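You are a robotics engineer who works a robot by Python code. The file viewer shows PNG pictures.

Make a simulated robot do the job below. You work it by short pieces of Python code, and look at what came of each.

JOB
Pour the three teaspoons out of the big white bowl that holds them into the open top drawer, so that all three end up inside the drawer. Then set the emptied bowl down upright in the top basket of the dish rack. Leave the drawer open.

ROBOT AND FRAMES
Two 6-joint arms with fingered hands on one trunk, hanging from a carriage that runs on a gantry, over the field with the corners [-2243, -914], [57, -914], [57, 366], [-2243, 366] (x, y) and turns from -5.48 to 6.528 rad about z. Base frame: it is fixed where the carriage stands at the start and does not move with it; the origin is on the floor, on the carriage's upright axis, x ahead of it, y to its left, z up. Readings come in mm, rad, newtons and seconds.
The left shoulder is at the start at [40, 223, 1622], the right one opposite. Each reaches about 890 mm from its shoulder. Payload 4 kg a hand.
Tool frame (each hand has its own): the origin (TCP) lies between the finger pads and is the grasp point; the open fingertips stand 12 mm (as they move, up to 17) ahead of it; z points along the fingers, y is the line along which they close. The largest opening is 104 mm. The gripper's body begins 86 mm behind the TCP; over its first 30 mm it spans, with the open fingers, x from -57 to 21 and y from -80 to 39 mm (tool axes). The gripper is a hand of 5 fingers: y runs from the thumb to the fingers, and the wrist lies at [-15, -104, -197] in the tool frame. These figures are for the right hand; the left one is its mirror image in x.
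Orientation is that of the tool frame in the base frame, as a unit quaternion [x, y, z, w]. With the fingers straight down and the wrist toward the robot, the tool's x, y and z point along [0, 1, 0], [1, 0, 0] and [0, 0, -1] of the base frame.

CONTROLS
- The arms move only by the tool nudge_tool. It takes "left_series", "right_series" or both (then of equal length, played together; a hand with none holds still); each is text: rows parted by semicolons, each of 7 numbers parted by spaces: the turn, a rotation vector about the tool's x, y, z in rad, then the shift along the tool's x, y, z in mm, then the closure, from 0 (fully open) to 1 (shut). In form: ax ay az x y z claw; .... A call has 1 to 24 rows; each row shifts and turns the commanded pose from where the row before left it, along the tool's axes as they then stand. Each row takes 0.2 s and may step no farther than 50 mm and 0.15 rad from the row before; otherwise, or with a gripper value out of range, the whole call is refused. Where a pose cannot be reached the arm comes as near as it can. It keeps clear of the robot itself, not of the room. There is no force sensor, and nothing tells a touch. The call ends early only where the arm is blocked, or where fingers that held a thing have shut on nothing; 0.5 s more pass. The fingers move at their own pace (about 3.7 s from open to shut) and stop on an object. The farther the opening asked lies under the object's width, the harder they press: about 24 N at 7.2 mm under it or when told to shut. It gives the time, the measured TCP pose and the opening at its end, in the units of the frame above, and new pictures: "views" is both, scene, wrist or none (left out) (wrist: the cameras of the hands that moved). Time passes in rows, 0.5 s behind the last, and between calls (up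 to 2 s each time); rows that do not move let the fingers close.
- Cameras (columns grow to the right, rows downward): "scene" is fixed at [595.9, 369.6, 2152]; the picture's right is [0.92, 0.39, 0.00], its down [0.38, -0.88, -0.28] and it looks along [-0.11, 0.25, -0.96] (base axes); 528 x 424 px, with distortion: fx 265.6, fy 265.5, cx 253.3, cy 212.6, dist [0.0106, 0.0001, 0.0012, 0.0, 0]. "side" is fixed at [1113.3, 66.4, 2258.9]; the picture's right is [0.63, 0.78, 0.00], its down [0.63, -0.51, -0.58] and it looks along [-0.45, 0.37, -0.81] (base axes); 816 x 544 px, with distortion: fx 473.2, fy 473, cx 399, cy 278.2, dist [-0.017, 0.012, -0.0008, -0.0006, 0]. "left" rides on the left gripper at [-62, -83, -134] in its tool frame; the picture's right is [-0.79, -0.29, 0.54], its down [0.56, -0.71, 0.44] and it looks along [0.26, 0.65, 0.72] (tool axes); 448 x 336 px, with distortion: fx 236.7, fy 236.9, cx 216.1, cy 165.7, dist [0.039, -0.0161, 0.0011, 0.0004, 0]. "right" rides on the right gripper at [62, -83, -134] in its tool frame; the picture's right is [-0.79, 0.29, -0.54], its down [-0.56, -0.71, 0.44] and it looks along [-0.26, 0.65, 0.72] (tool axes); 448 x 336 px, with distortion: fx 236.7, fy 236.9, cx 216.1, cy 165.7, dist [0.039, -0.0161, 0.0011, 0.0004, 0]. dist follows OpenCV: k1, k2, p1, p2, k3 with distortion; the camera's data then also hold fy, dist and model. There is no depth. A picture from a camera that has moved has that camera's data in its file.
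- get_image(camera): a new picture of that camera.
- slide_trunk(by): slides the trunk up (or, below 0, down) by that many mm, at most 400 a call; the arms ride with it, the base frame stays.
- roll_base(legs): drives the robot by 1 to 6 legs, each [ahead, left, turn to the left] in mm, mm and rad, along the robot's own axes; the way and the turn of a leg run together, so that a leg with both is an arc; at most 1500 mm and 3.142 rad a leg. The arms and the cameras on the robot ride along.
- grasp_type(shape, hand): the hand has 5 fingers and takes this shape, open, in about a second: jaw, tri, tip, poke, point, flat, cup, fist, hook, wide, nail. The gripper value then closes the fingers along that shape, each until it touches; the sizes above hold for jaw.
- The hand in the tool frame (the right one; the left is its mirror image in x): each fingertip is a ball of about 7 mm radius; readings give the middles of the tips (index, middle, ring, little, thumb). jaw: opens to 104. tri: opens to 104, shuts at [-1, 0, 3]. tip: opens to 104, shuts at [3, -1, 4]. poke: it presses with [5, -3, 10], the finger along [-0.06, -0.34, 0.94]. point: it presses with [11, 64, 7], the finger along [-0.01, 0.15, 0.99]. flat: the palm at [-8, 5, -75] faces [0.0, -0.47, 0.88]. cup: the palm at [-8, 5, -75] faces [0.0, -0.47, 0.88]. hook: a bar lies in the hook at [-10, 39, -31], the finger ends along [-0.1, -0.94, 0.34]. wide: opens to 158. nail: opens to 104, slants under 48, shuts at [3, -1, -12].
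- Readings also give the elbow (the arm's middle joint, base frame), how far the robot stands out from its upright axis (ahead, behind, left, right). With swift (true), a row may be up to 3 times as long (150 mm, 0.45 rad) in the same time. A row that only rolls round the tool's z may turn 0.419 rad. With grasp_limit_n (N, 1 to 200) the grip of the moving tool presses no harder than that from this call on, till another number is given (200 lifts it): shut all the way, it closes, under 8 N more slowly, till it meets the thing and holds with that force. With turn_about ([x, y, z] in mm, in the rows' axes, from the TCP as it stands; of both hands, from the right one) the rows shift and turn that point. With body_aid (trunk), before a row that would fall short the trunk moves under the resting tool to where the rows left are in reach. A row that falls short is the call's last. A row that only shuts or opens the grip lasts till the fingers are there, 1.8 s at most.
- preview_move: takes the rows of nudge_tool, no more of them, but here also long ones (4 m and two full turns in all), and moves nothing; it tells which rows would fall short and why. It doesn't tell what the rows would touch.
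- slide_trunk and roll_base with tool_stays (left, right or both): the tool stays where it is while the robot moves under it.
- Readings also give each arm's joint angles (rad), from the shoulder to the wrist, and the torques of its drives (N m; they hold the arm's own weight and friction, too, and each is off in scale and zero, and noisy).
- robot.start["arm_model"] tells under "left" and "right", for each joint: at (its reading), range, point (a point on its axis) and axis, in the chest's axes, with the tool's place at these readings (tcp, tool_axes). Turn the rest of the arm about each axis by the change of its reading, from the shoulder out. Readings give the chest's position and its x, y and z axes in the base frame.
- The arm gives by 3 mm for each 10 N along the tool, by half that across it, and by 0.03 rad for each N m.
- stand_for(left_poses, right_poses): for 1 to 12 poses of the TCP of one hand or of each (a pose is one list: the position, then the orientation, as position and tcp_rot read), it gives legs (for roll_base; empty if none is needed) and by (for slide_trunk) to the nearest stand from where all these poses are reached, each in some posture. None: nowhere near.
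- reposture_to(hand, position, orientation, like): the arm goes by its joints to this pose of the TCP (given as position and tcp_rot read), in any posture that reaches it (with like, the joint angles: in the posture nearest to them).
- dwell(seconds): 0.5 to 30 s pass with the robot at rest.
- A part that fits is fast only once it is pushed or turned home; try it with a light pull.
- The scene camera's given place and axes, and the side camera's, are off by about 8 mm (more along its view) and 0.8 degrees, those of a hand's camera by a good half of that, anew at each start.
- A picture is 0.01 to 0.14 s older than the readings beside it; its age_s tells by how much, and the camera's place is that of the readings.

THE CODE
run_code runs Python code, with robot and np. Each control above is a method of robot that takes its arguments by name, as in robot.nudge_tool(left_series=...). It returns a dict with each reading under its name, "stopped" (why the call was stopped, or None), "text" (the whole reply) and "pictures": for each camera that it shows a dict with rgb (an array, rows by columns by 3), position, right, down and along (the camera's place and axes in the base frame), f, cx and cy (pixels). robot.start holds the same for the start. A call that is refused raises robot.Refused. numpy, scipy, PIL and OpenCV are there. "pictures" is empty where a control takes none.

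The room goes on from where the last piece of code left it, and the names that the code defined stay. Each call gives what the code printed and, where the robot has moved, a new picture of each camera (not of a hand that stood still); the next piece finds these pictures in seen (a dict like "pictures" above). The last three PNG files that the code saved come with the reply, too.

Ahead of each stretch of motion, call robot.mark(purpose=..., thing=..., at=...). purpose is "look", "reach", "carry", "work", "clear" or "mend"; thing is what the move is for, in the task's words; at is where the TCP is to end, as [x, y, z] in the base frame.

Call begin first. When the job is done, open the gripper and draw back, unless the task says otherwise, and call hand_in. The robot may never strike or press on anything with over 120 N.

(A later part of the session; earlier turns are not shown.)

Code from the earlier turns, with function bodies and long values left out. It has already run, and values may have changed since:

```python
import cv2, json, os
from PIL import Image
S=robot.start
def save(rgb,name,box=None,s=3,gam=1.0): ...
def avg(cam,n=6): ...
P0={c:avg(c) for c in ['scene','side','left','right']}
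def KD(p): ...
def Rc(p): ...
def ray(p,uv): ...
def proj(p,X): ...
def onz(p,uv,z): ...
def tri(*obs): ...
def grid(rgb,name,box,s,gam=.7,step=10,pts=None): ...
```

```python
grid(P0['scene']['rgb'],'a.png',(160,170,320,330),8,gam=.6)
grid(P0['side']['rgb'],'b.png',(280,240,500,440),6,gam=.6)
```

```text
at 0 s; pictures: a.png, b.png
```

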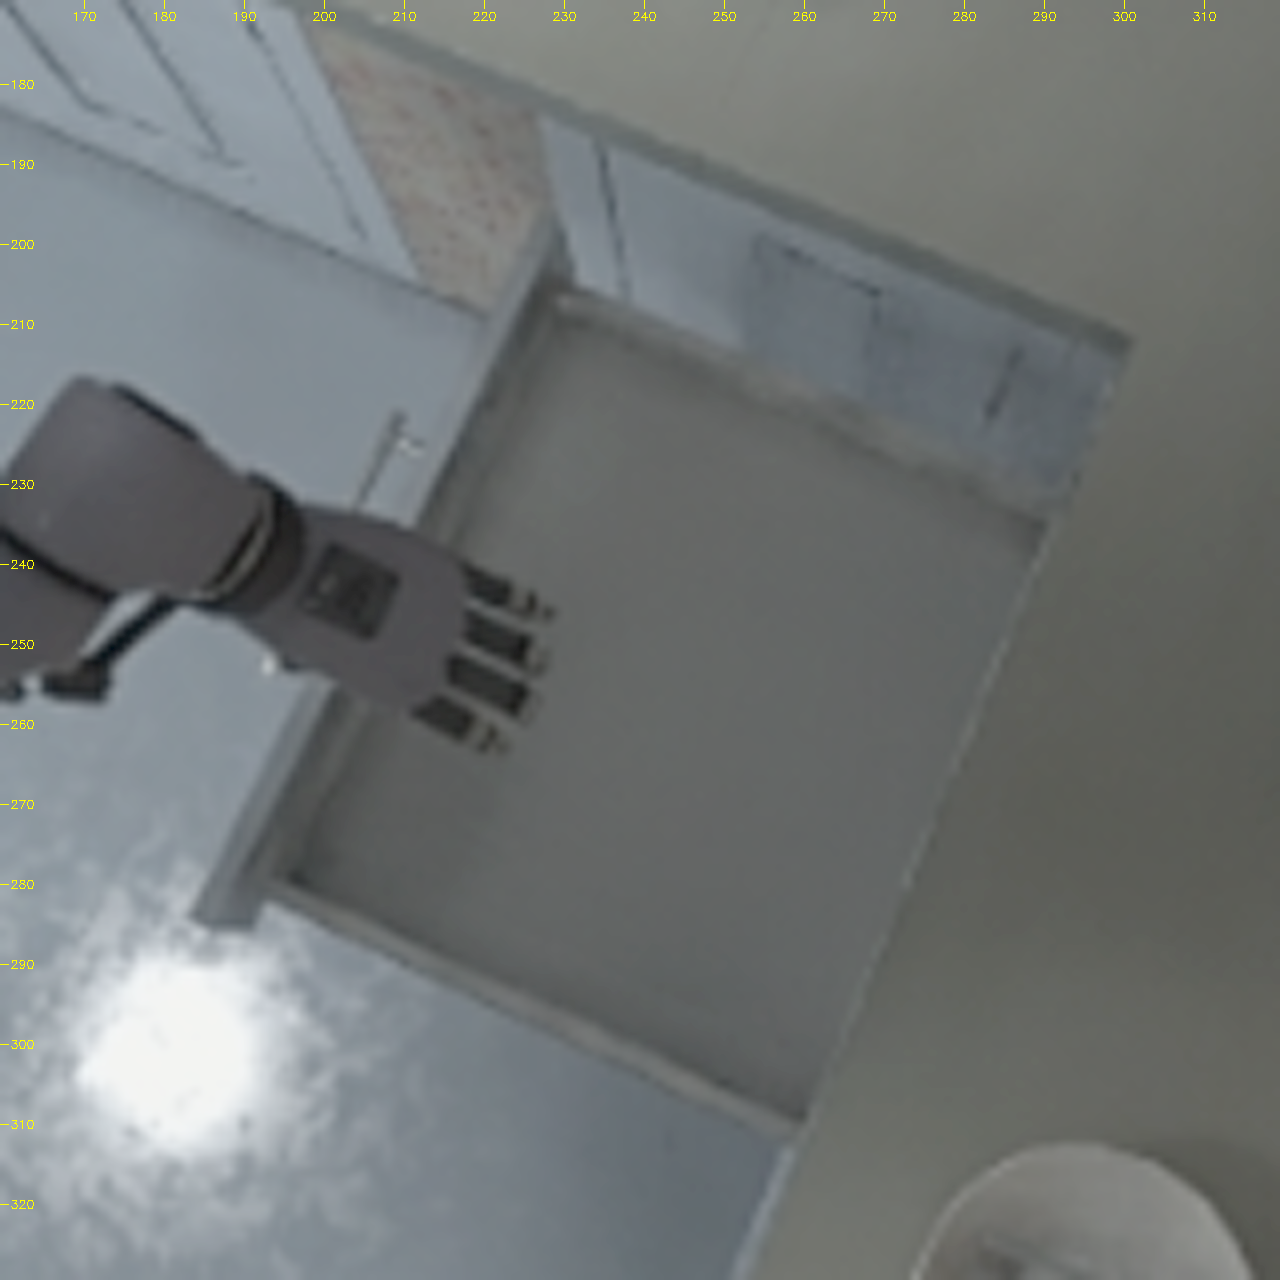

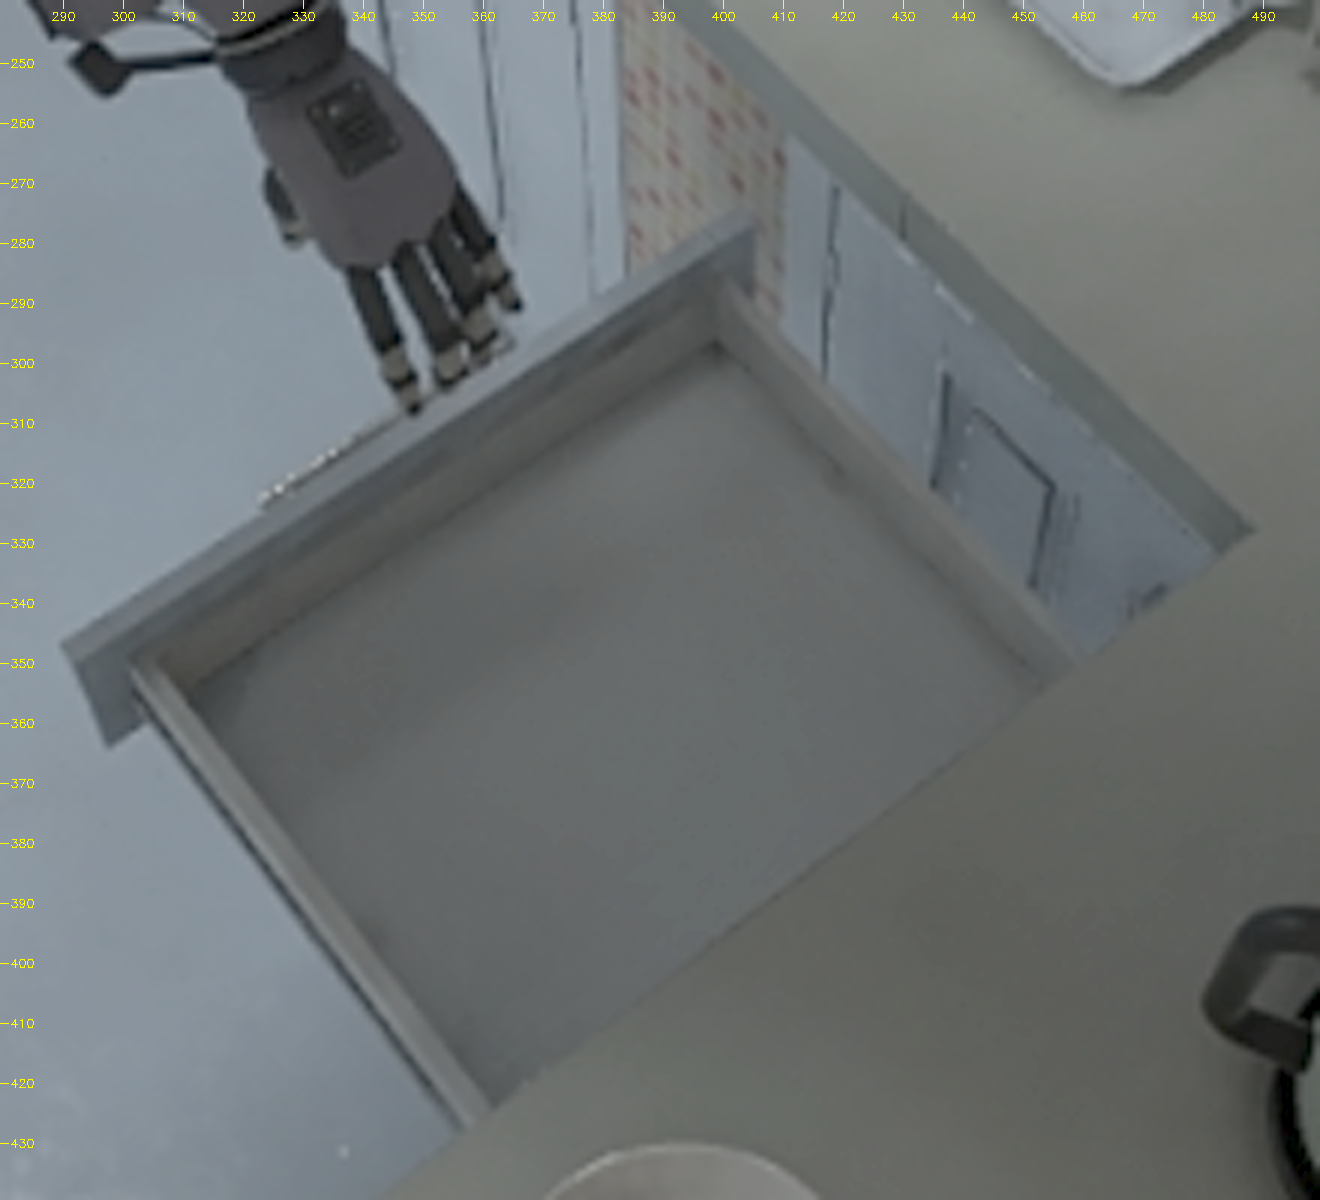

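```python
from scipy.optimize import least_squares
from scipy.spatial.transform import Rotation as Rot, Slerp
def px(box,s,pts): return np.array(pts,float)/s+np.array(box)-.5
rim={'right':px((0,0),6,[(888,390),(875,320),(830,240),(760,165),(680,100),(600,48),(520,3),(0,232),(50,300),(120,365),(860,480),(800,532),(740,557)]),
'left':px((200,0),10,[(820,20),(900,35),(950,85),(966,150),(950,240),(193,560),(200,620),(240,670),(210,480),(260,370),(340,275),(450,170),(560,100),(700,38),(350,690),(503,653),(655,572),(776,471),(877,365)]),
'side':px((340,410),10,[(540,203),(700,245),(810,350),(870,480),(882,570),(850,720),(770,830),(660,900),(530,922),(400,895),(290,820),(215,700),(189,570),(215,420),(290,305),(400,230)]),
'scene':px((250,295),9,[(400,159),(500,185),(575,260),(614,380),(595,490),(520,575),(420,605),(320,580),(240,495),(207,370),(235,260),(310,185)])}
pts={
'knob':{'right':px((0,0),6,(1238,55)),'scene':px((250,295),9,(850,862))},
'spout':{'right':px((0,0),6,(1470,345)),'scene':px((250,295),9,(781,1158))},
'spA':{'right':px((0,0),6,(520,188)),'left':px((200,0),10,(420,428)),'side':px((340,410),10,(713,650)),'scene':px((250,295),9,(517,360))},
'spB':{'right':px((0,0),6,(598,268)),'left':px((200,0),10,(517,378)),'side':px((340,410),10,(645,718)),'scene':px((250,295),9,(497,412))},
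'spC':{'right':px((0,0),6,(688,310)),'left':px((200,0),10,(593,283)),'side':px((340,410),10,(575,768)),'scene':px((250,295),9,(478,465))},
'cc':{'scene':px((160,170),8,(1134,340)),'side':px((280,240),6,(1256,528))},
'df1':{'scene':px((160,170),8,(190,917)),'side':px((280,240),6,(61,645))},
'df2':{'scene':px((160,170),8,(543,203)),'side':px((280,240),6,(745,208))},
'dfloor1':{'scene':px((160,170),8,(292,880)),'left':px((0,0),3,(1322,884))},
'dfloor2':{'scene':px((160,170),8,(565,322)),'side':px((280,240),6,(715,348))},
'dtop1':{'scene':px((160,170),8,(262,893)),'side':px((280,240),6,(130,667))},
'door1':{'scene':px((180,10),8,(733,192)),'side':px((390,60),7,(853,143))},
'door2':{'scene':px((180,10),8,(924,260)),'side':px((390,60),7,(1004,234))},
'rackFL':{'scene':px((180,10),8,(108,497)),'side':px((390,60),7,(256,348))},
'rackFR':{'scene':px((180,10),8,(842,764)),'side':px((390,60),7,(845,775))},
'lowFL':{'scene':px((180,10),8,(217,890)),'side':px((390,60),7,(229,840))},
'lowFR':{'scene':px((180,10),8,(783,1107)),'side':px((390,60),7,(718,1255))},
'trayFL':{'scene':px((180,10),8,(141,1032)),'side':px((390,60),7,(86,955))},
'trayFR':{'scene':px((180,10),8,(675,1244)),'side':px((390,60),7,(540,1357))},
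'foot':{'scene':px((180,10),8,(822,1158)),'side':px((390,60),7,(760,1358))},
}
for k,v in pts.items(): print(k,*tri(*[(P0[c],uv) for c,uv in v.items()]))
grid(P0['scene']['rgb'],'a.png',(140,340,260,424),10,gam=.6)
grid(P0['side']['rgb'],'b.png',(200,355,320,485),9,gam=.6)
grid(P0['side']['rgb'],'c.png',(470,220,760,470),5,gam=.6,step=20)
```

```text
knob [1067.4  163.3  962.8] [array([0.7, 0.3]), array([ 0. , -0.4])]
spout [1084.7   42.   934.9] [array([0.6, 0.3]), array([ 0.1, -0.5])]
spA [888.9 287.5 882.3] [array([-0.6, -2. ]), array([0.9, 0.5]), array([-0.8,  0.2]), array([ 0.5, -0.2])]
spB [889.1 262.2 875.9] [array([ 0.2, -1.2]), array([0.5, 0.6]), array([-1.1,  0.2]), array([ 0.5, -0.4])]
spC [887.9 237.2 883.4] [array([-0.5, -1.1]), array([0.2, 0.6]), array([-1.5,  0.3]), array([ 0.7, -0.2])]
cc [675.2 825.  813.4] [array([ 0.1, -0.1]), array([-0.2,  0. ])]
df1 [257.8 252.1 737.4] [array([ 0.5, -0.3]), array([-0.8, -0. ])]
df2 [255.5 786.5 715.6] [array([-0.,  0.]), array([ 0.1, -0. ])]
dfloor1 [296.5 294.1 690.5] [array([ 0.1, -0.1]), array([ 0.6, -0. ])]
dfloor2 [292.6 729.6 642.4] [array([ 0., -0.]), array([-0.1, -0. ])]
dtop1 [288.5 280.5 720.4] [array([ 0.1, -0.1]), array([-0.2, -0. ])]
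door1 [ 332.8 1126.2 1474.8] [array([-0.7,  1.4]), array([ 1.2, -1.1])]
door2 [ 417.3 1123.6 1475.9] [array([-0.6,  1.2]), array([ 1., -1.])]
rackFL [ -13.2 1111.9 1192.4] [array([-0.3,  0.3]), array([ 0.5, -0.3])]
rackFR [ 425.7 1094.4 1210.5] [array([-0.5,  0.7]), array([ 0.9, -0.6])]
lowFL [  -5.1 1102.6  853.8] [array([-0.1,  0.1]), array([ 0.2, -0.1])]
lowFR [ 426.5 1087.7  871.2] [array([-0.5,  0.6]), array([ 1. , -0.5])]
trayFL [ -31.4 1009.9  793.1] [array([ 0., -0.]), array([-0., -0.])]
trayFR [391.6 991.2 821.9] [array([-0.2,  0.2]), array([ 0.4, -0.2])]
foot [ 457.4 1105.   796. ] [array([-0.3,  0.3]), array([ 0.6, -0.3])]
at 0 s; pictures: a.png, b.png, c.png
```

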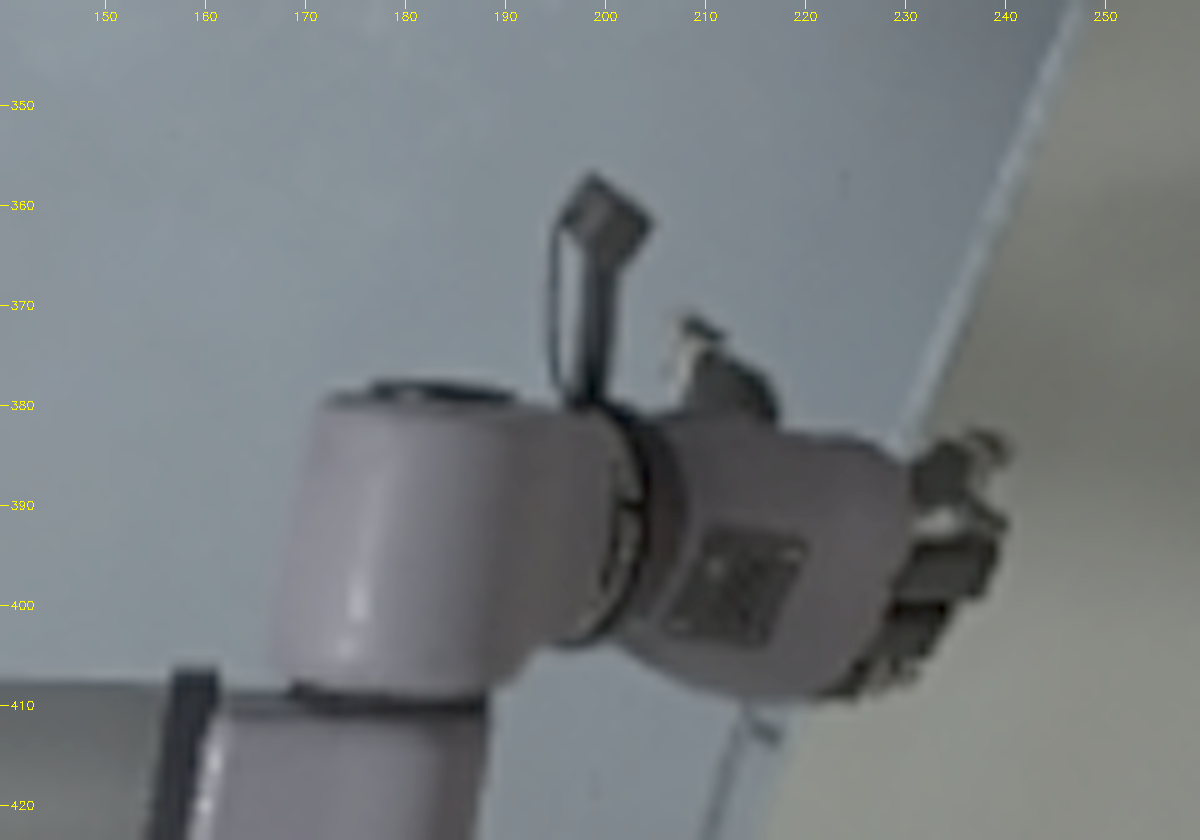

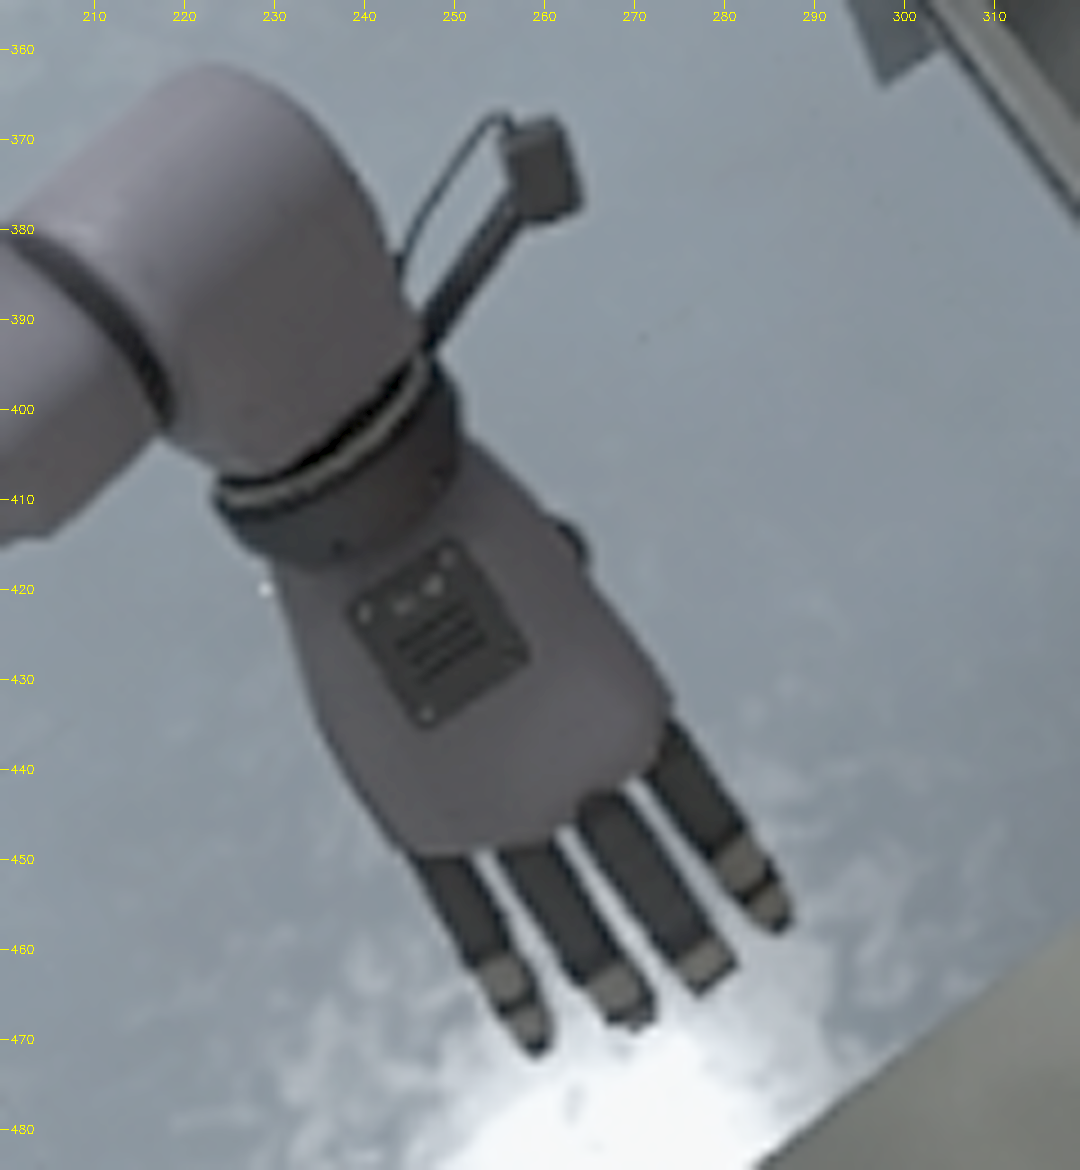

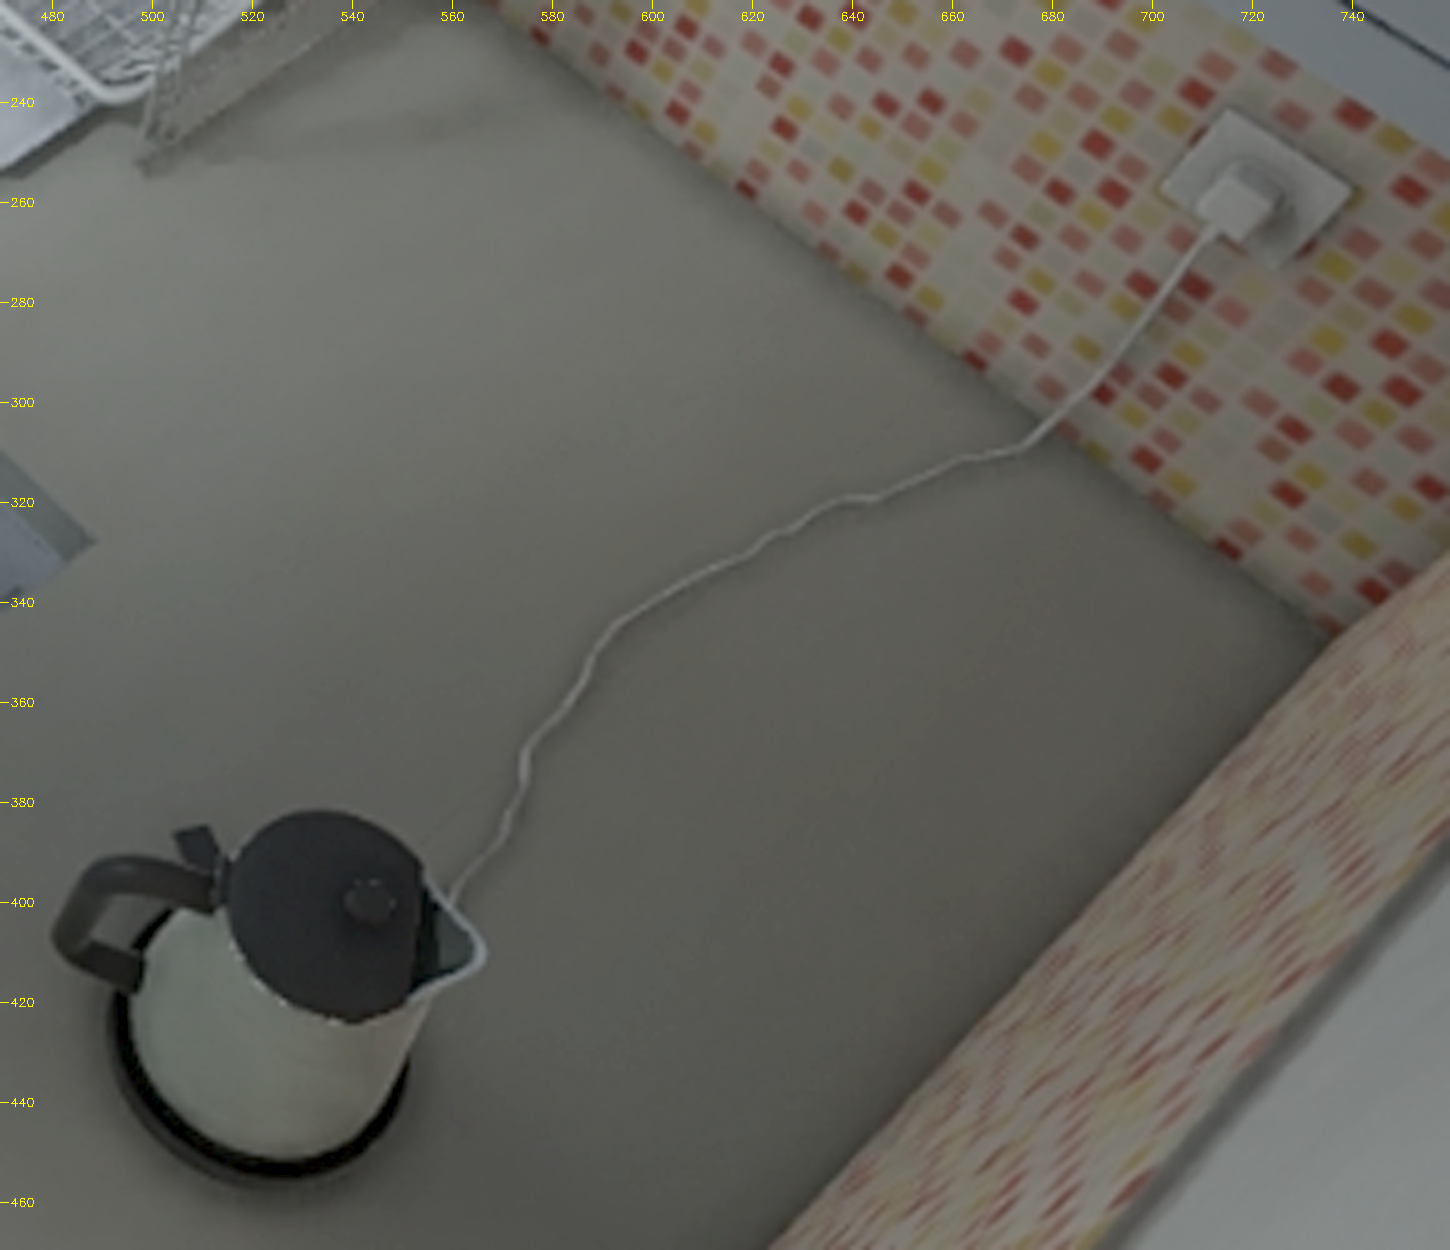

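```python
from scipy.ndimage import map_coordinates, gaussian_filter
def snap(p,a,b,n=10,w=2.5,mode='edge'):
    im=p['rgb'].astype(float); a=np.array(a,float);b=np.array(b,float)
    t=(b-a)/np.linalg.norm(b-a); nr=np.array([-t[1],t[0]]); out=[]
    s=np.arange(-w-1,w+1.01,.1)
    for f in np.linspace(0,1,n):
        c=a+(b-a)*f; prof=0
        for k in range(-3,4):
            q=c+k*t+s[:,None]*nr
            prof=prof+np.stack([map_coordinates(im[...,ch],[q[:,1],q[:,0]],order=3,mode='nearest') for ch in range(3)],1)
        if mode=='edge': g=np.linalg.norm(np.gradient(prof,axis=0),axis=1)
        elif mode=='dark': g=-prof.sum(1)
        else: g=prof.sum(1)
        g=g[10:-10]; out.append(c+s[10:-10][np.argmax(g)]*nr)
    return np.array(out)
lines={
'L1':{'scene':snap(P0['scene'],(299,216),(262,306),8,1.5),'side':np.r_[snap(P0['side'],(480,333),(462,347),3),snap(P0['side'],(350,433),(215,538),8,3)],
      'left':snap(P0['left'],(195,174),(420,11),10,3),'right':snap(P0['right'],(5,155),(190,261),10,3)},
'L2':{'scene':snap(P0['scene'],(297,210.5),(10,70),14,2),'side':snap(P0['side'],(482,322),(170,16),14,2.5),'left':snap(P0['left'],(121.5,262),(123,330),4,3)},
'L4':{'scene':snap(P0['scene'],(165,6),(520,131),14,3),'side':snap(P0['side'],(375,5),(805,277),14,3)},
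}
for c in ['scene','side']:
    allp=np.concatenate([v[c] for v in lines.values() if c in v])
    h,w=P0[c]['rgb'].shape[:2]
    grid(P0[c]['rgb'],c+'.png',(0,0,w,h),3 if c=='scene' else 2,step=50,pts=allp)
for k,v in lines.items():
    for c,uv in v.items():
        d=ray(P0[c],uv); n=np.linalg.svd(d)[2][-1]; print(k,c,(d@n*P0[c]['f']).round(1))
```

```text
L1 scene [-0.3 -0.4  1.1 -0.1 -0.1 -0.3 -0.4  0.3]
L1 side [-1.4  1.8 -0.5  0.3 -0.4  0.2  0.2  0.1  0.3 -0.4 -0.2]
L1 left [-0.3 -0.6 -0.8  1.1  0.8  0.6  0.3  0.   0.  -1.4]
L1 right [-0.1 -0.2 -0.4 -0.6  1.2  1.  -0.4 -0.4  0.6 -0.7]
L2 scene [ 1.1 -0.4 -1.7 -1.7  0.5  0.5  1.2 -0.2  1.9  1.3 -0.  -1.  -0.5 -1.2]
L2 side [ 0.   0.  -0.1  0.  -0.2  0.1  0.1  0.1  0.1 -0.   0.  -0.1 -0.  -0. ]
L2 left [-0.1  0.2 -0.1  0. ]
L4 scene [ 0.1  0.   0.  -0.1 -0.   0.  -0.1 -0.1 -0.1 -0.2  0.6 -0.1 -0.1 -0.1]
L4 side [ 0.   0.  -0.1 -0.   0.   0.1 -0.1 -0.1  0.   0.1 -0.2  0.1 -0.   0. ]
at 0 s; pictures: scene.png, side.png
```

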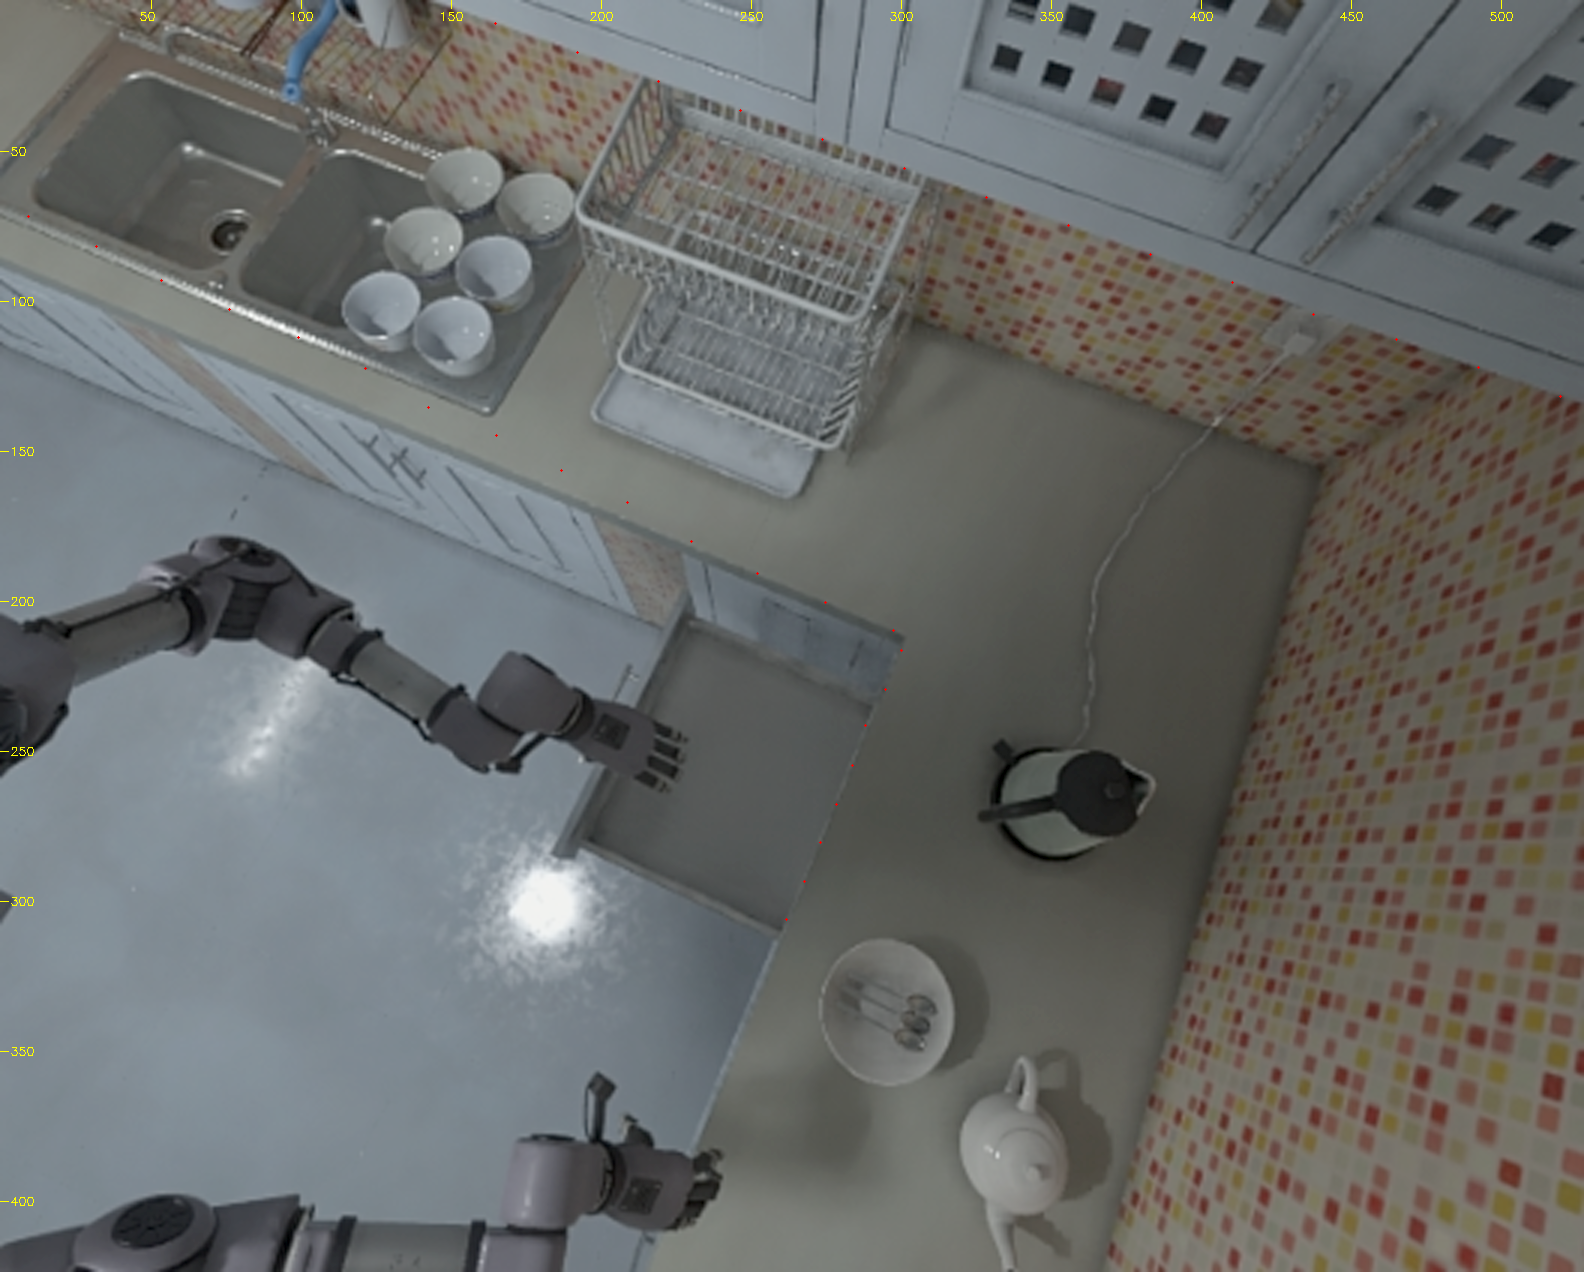

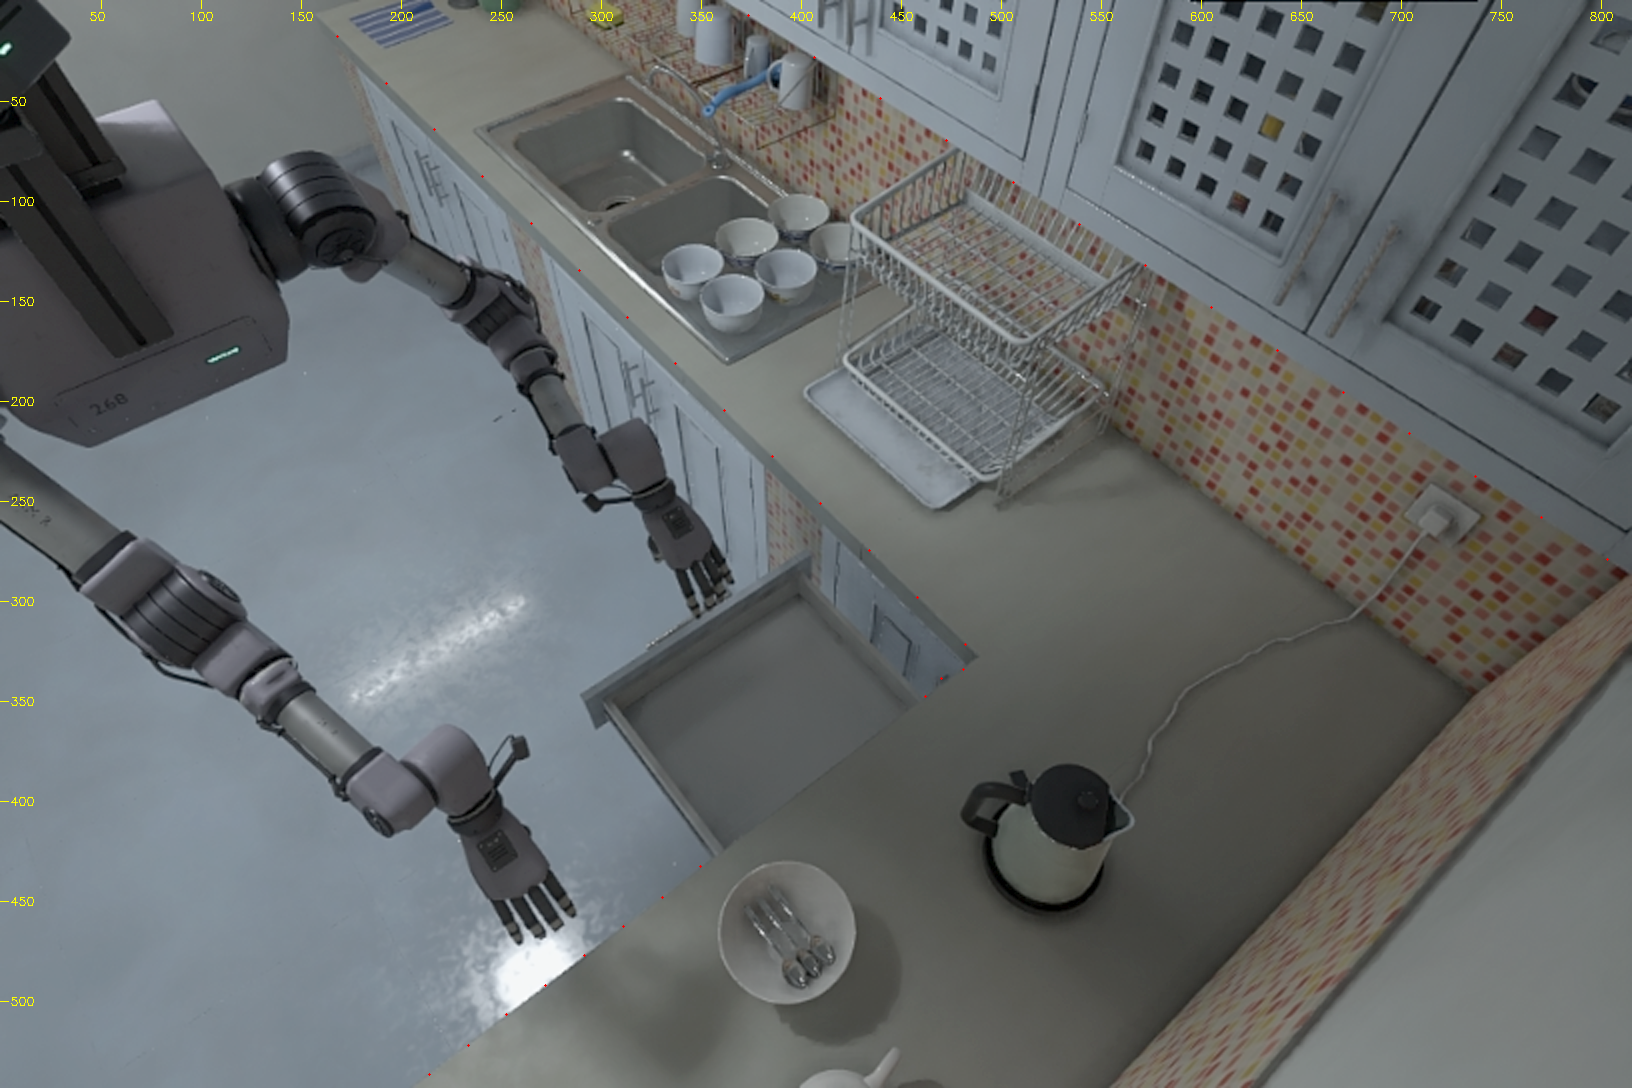

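```python
lines['L2']['scene']=snap(P0['scene'],(297,210.5),(8,88),14,2)
d=ray(P0['scene'],lines['L2']['scene']); n=np.linalg.svd(d)[2][-1]; print((d@n*265).round(1))
pts['kettle']={'left':px((0,0),3,(258,209)),'side':px((470,220),5,(370,901)),'scene':px((0,0),3,(1116,792))}
pts['plug']={'side':px((470,220),5,(1233,205)),'scene':px((0,0),3,(1297,343))}
pts['wallc']={'side':px((470,220),5,(1330,645)),'scene':px((0,0),3,(1322,467))}
pts['sinkc']={'side':px((0,0),2,(729,363)),'scene':px((0,0),3,(491,414))}
pts['door3']={'side':px((0,0),2,(1306,332)),'scene':px((0,0),3,(1253,250))}
pts['brush']={'side':px((0,0),2,(709,110)),'scene':px((0,0),3,(290,92))}
pts['camR']={'side':px((200,355),9,(542,170)),'scene':px((140,340),10,(605,222))}
pts['camL']={'side':px((280,240),6,(101,66)),'scene':px((160,170),8,(78,684))}
pts['plateR']={'side':px((200,355),9,(438,633)),'scene':px((140,340),10,(737,588))}
pts['plateL']={'side':px((280,240),6,(353,127)),'scene':px((160,170),8,(352,592))}
def Tool(r,h): return np.array(r[h+'_position'],float),Rot.from_quat(r[h+'_tcp_rot']).as_matrix()
def tips(r,h):
    p,R=Tool(r,h); return p+np.array(r[h+'_fingertips'])@R.T
cams=['scene','side','left','right']
def corr(p,x):
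    q=dict(p); R=Rot.from_rotvec(x[:3]).as_matrix()@Rc(p)   # correction in camera axes
    q['right'],q['down'],q['along']=R; q['position']=np.array(p['position'])+x[3:6]@Rc(p); return q
names=list(pts)
X0=np.array([tri(*[(P0[c],uv) for c,uv in pts[k].items()])[0] for k in names])
def linres(p,uv,a,t):
    n=np.cross(a-p['position'],t); n/=np.linalg.norm(n); return ray(p,uv)@n*p['f']
def circres(p,uv,c,r,nrm=np.array([0,0,1.])):
    d=ray(p,uv); o=p['position']; X=o+d*(((c-o)@nrm)/(d@nrm))[:,None]
    e=X-c; e/=np.linalg.norm(e,axis=1)[:,None]; A=proj(p,c+r*e); B=proj(p,c+r*e+np.cross(nrm,e))
    t=B-A; t/=np.linalg.norm(t,axis=1)[:,None]; return (uv-A)[:,0]*t[:,1]-(uv-A)[:,1]*t[:,0]
def res(x,show=False):
    C={c:corr(P0[c],x[6*i:6*i+6]) for i,c in enumerate(cams)}
    r=[]
    for i,c in enumerate(cams):
        k=1 if i<2 else .6
        r+=list(x[6*i:6*i+3]/(.009*k))+list(x[6*i+3:6*i+6]/(np.array([5,5,8])*k))
    bx,by,bz,br,X1,Y2,Zc,Yu,Zu,yaw=x[24:34]; X=dict(zip(names,x[34:].reshape(-1,3)))
    ex=np.array([np.cos(yaw),np.sin(yaw),0]);ey=np.array([-np.sin(yaw),np.cos(yaw),0]);ez=np.array([0,0,1.])
    for c,uv in rim.items(): r+=list(circres(C[c],uv,np.array([bx,by,bz]),br)/.6)
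    for c,uv in lines['L1'].items(): r+=list(linres(C[c],uv,X1*ex+Zc*ez,ey)/.8)
    for c,uv in lines['L2'].items(): r+=list(linres(C[c],uv,Y2*ey+Zc*ez,ex)/.5)
    for c,uv in lines['L4'].items(): r+=list(linres(C[c],uv,Yu*ey+Zu*ez,ex)/.5)
    for k in names:
        for c,uv in pts[k].items(): r+=list((proj(C[c],X[k])-uv)/(1.2 if k[:2]=='sp' else .7))
    r+=[(X['cc'][2]-Zc)/2,(X['wallc'][2]-Zc)/10,(X['sinkc'][2]-Zc-2)/4,(X['foot'][2]-Zc)/8,(X['door1'][2]-X['door3'][2])/2,(X['door2'][2]-X['door3'][2])/2,(X['door2']-X['door3'])@ey/2]
    r+=list((X['camR']-(P0['right']['position']-10*P0['right']['along']))/6)+list((X['camL']-(P0['left']['position']-10*P0['left']['along']))/8)
    pr,Rr=Tool(S,'right');pl,Rl=Tool(S,'left')
    r+=list(((X['plateR']-pr)@Rr-(X['plateL']-pl)@Rl*[-1,1,1])/2)
    if show:
        for k in names: print(k,X[k].round(1),[(proj(C[c],X[k])-uv).round(1) for c,uv in pts[k].items()])
        return C
    return np.array(r)
x0=np.r_[np.zeros(24),850,260,910,95,690,820,830,1120,1440,0,X0.ravel()]
sol=least_squares(res,x0,loss='soft_l1',x_scale='jac')
C0=res(sol.x,True); print(sol.x[:24].reshape(4,6).round(4)); print(sol.x[24:34].round(4),sol.cost)
sd=np.sqrt(np.diag(np.linalg.inv(sol.jac.T@sol.jac))); print(sd[24:34].round(3))
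CX={c:sol.x[6*i:6*i+6] for i,c in enumerate(cams)}
grid(P0['side']['rgb'],'a.png',(200,230,400,485),5,pts=proj(C0['side'],np.r_[tips(S,'left'),tips(S,'right')]))
grid(P0['right']['rgb'],'b.png',(150,120,320,336),4,pts=proj(C0['right'],tips(S,'right')))
grid(P0['left']['rgb'],'c.png',(120,120,290,336),4,pts=proj(C0['left'],tips(S,'left')))
```

```text
[ 0.1  0.2 -0.1 -0.1 -0.2  0.   0.   0.  -0.  -0.  -0.  -0.   0.1  0.1]
knob [1074.1  163.9  959.2] [array([-0.2, -0. ]), array([-0.1,  0.3])]
spout [1092.2   41.4  930.6] [array([-0.3, -0.1]), array([-0.2,  0.4])]
spA [892.7 286.9 876.1] [array([-0.1, -0.3]), array([0.5, 0.1]), array([0. , 0.3]), array([-0.1,  0.1])]
spB [892.9 261.9 869.9] [array([ 0.2, -0.1]), array([-0.1,  0.2]), array([-0.1, -0. ]), array([-0.1, -0.2])]
spC [892.2 236.3 877.5] [array([-0.3,  0. ]), array([-0.3, -0. ]), array([-0.4,  0.3]), array([0.1, 0.2])]
cc [675.7 824.4 812.7] [array([ 0. , -0.4]), array([-0.1,  0.2])]
df1 [265.6 247.8 745.9] [array([-0.,  0.]), array([0., 0.])]
df2 [263.9 775.4 733.5] [array([-0.1,  0.1]), array([ 0.1, -0. ])]
dfloor1 [298.  289.8 661.2] [array([ 0.1, -0.1]), array([ 0., -0.])]
dfloor2 [300.5 720.2 659.2] [array([-0.,  0.]), array([ 0., -0.])]
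dtop1 [295.1 275.7 728.1] [array([-0.6,  0.3]), array([0.4, 0. ])]
door1 [ 336.  1111.1 1484.3] [array([-0.1,  0.1]), array([ 0.1, -0.1])]
door2 [ 417.7 1112.9 1483.2] [array([ 0.1, -0.3]), array([ 0.1, -0.1])]
rackFL [  10.9 1079.6 1222.6] [array([ 0., -0.]), array([-0.,  0.])]
rackFR [ 427.1 1083.6 1219.6] [array([-0.2,  0.2]), array([ 0.2, -0.1])]
lowFL [  14.7 1076.2  885.6] [array([ 0.1, -0.1]), array([-0.1,  0. ])]
lowFR [ 428.9 1076.7  882.4] [array([-0.4,  0.4]), array([ 0.4, -0.1])]
trayFL [-10.5 986.  825.8] [array([ 0.2, -0.1]), array([-0.2,  0. ])]
trayFR [395.8 980.3 835.5] [array([-0.1,  0.1]), array([ 0.1, -0. ])]
foot [ 461.  1092.4  811.3] [array([-0. ,  0.2]), array([ 0.1, -0.2])]
kettle [ 997.4  655.5 1052.1] [array([ 0.1, -0.2]), array([0.1, 0.2]), array([-0.3, -0.8])]
plug [1040.1 1407.2 1094.6] [array([-0.1,  0.1]), array([ 0.2, -0.2])]
wallc [1268.  1436.4  806.8] [array([ 0.2, -0.4]), array([-0.1,  1. ])]
sinkc [-194.3  920.4  814.8] [array([-0.2,  0.2]), array([ 0.1, -0.3])]
door3 [ 809.1 1111.3 1484.3] [array([-0.1,  0.1]), array([-0. ,  0.2])]
brush [-567.6 1164.4 1148.1] [array([-0.2,  0. ]), array([ 0.1, -0.1])]
camR [ 531.4   97.3 1191.3] [array([-0.1,  0.1]), array([ 0.1, -0.2])]
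camL [ 290.   358.6 1231.5] [array([-0.1,  0.3]), array([-0.1, -0.4])]
plateR [ 615.5   12.9 1166. ] [array([-0. ,  0.1]), array([0. , 0.2])]
plateL [ 372.5  440.9 1202.4] [array([-0.1,  0.1]), array([-0.4,  0.1])]
[[ 5.10000e-03 -1.50000e-03  7.60000e-03 -4.33300e-01 -2.96730e+00
   6.33080e+00]
 [-8.00000e-04 -2.00000e-04  4.40000e-03 -3.46890e+00  2.01800e+00
  -1.03541e+01]
 [ 3.30000e-03 -3.40000e-03  1.10000e-03  2.01110e+00 -8.50200e-01
   5.27310e+00]
 [ 3.00000e-04  3.00000e-04  5.00000e-04  1.77740e+00  1.66170e+00
  -3.47200e-01]]
[ 8.4374560e+02  2.6227490e+02  8.9920160e+02  9.6677600e+01
  6.7119730e+02  8.2874480e+02  8.1251120e+02  1.1152950e+03
  1.4418947e+03 -6.2000000e-03] 28.64223593559141
[3.6210e+00 2.0270e+00 4.0790e+00 6.9100e-01 3.0230e+00 5.4860e+00
 4.5340e+00 1.2102e+01 9.6550e+00 4.0000e-03]
at 0 s; pictures: a.png, b.png, c.png
```

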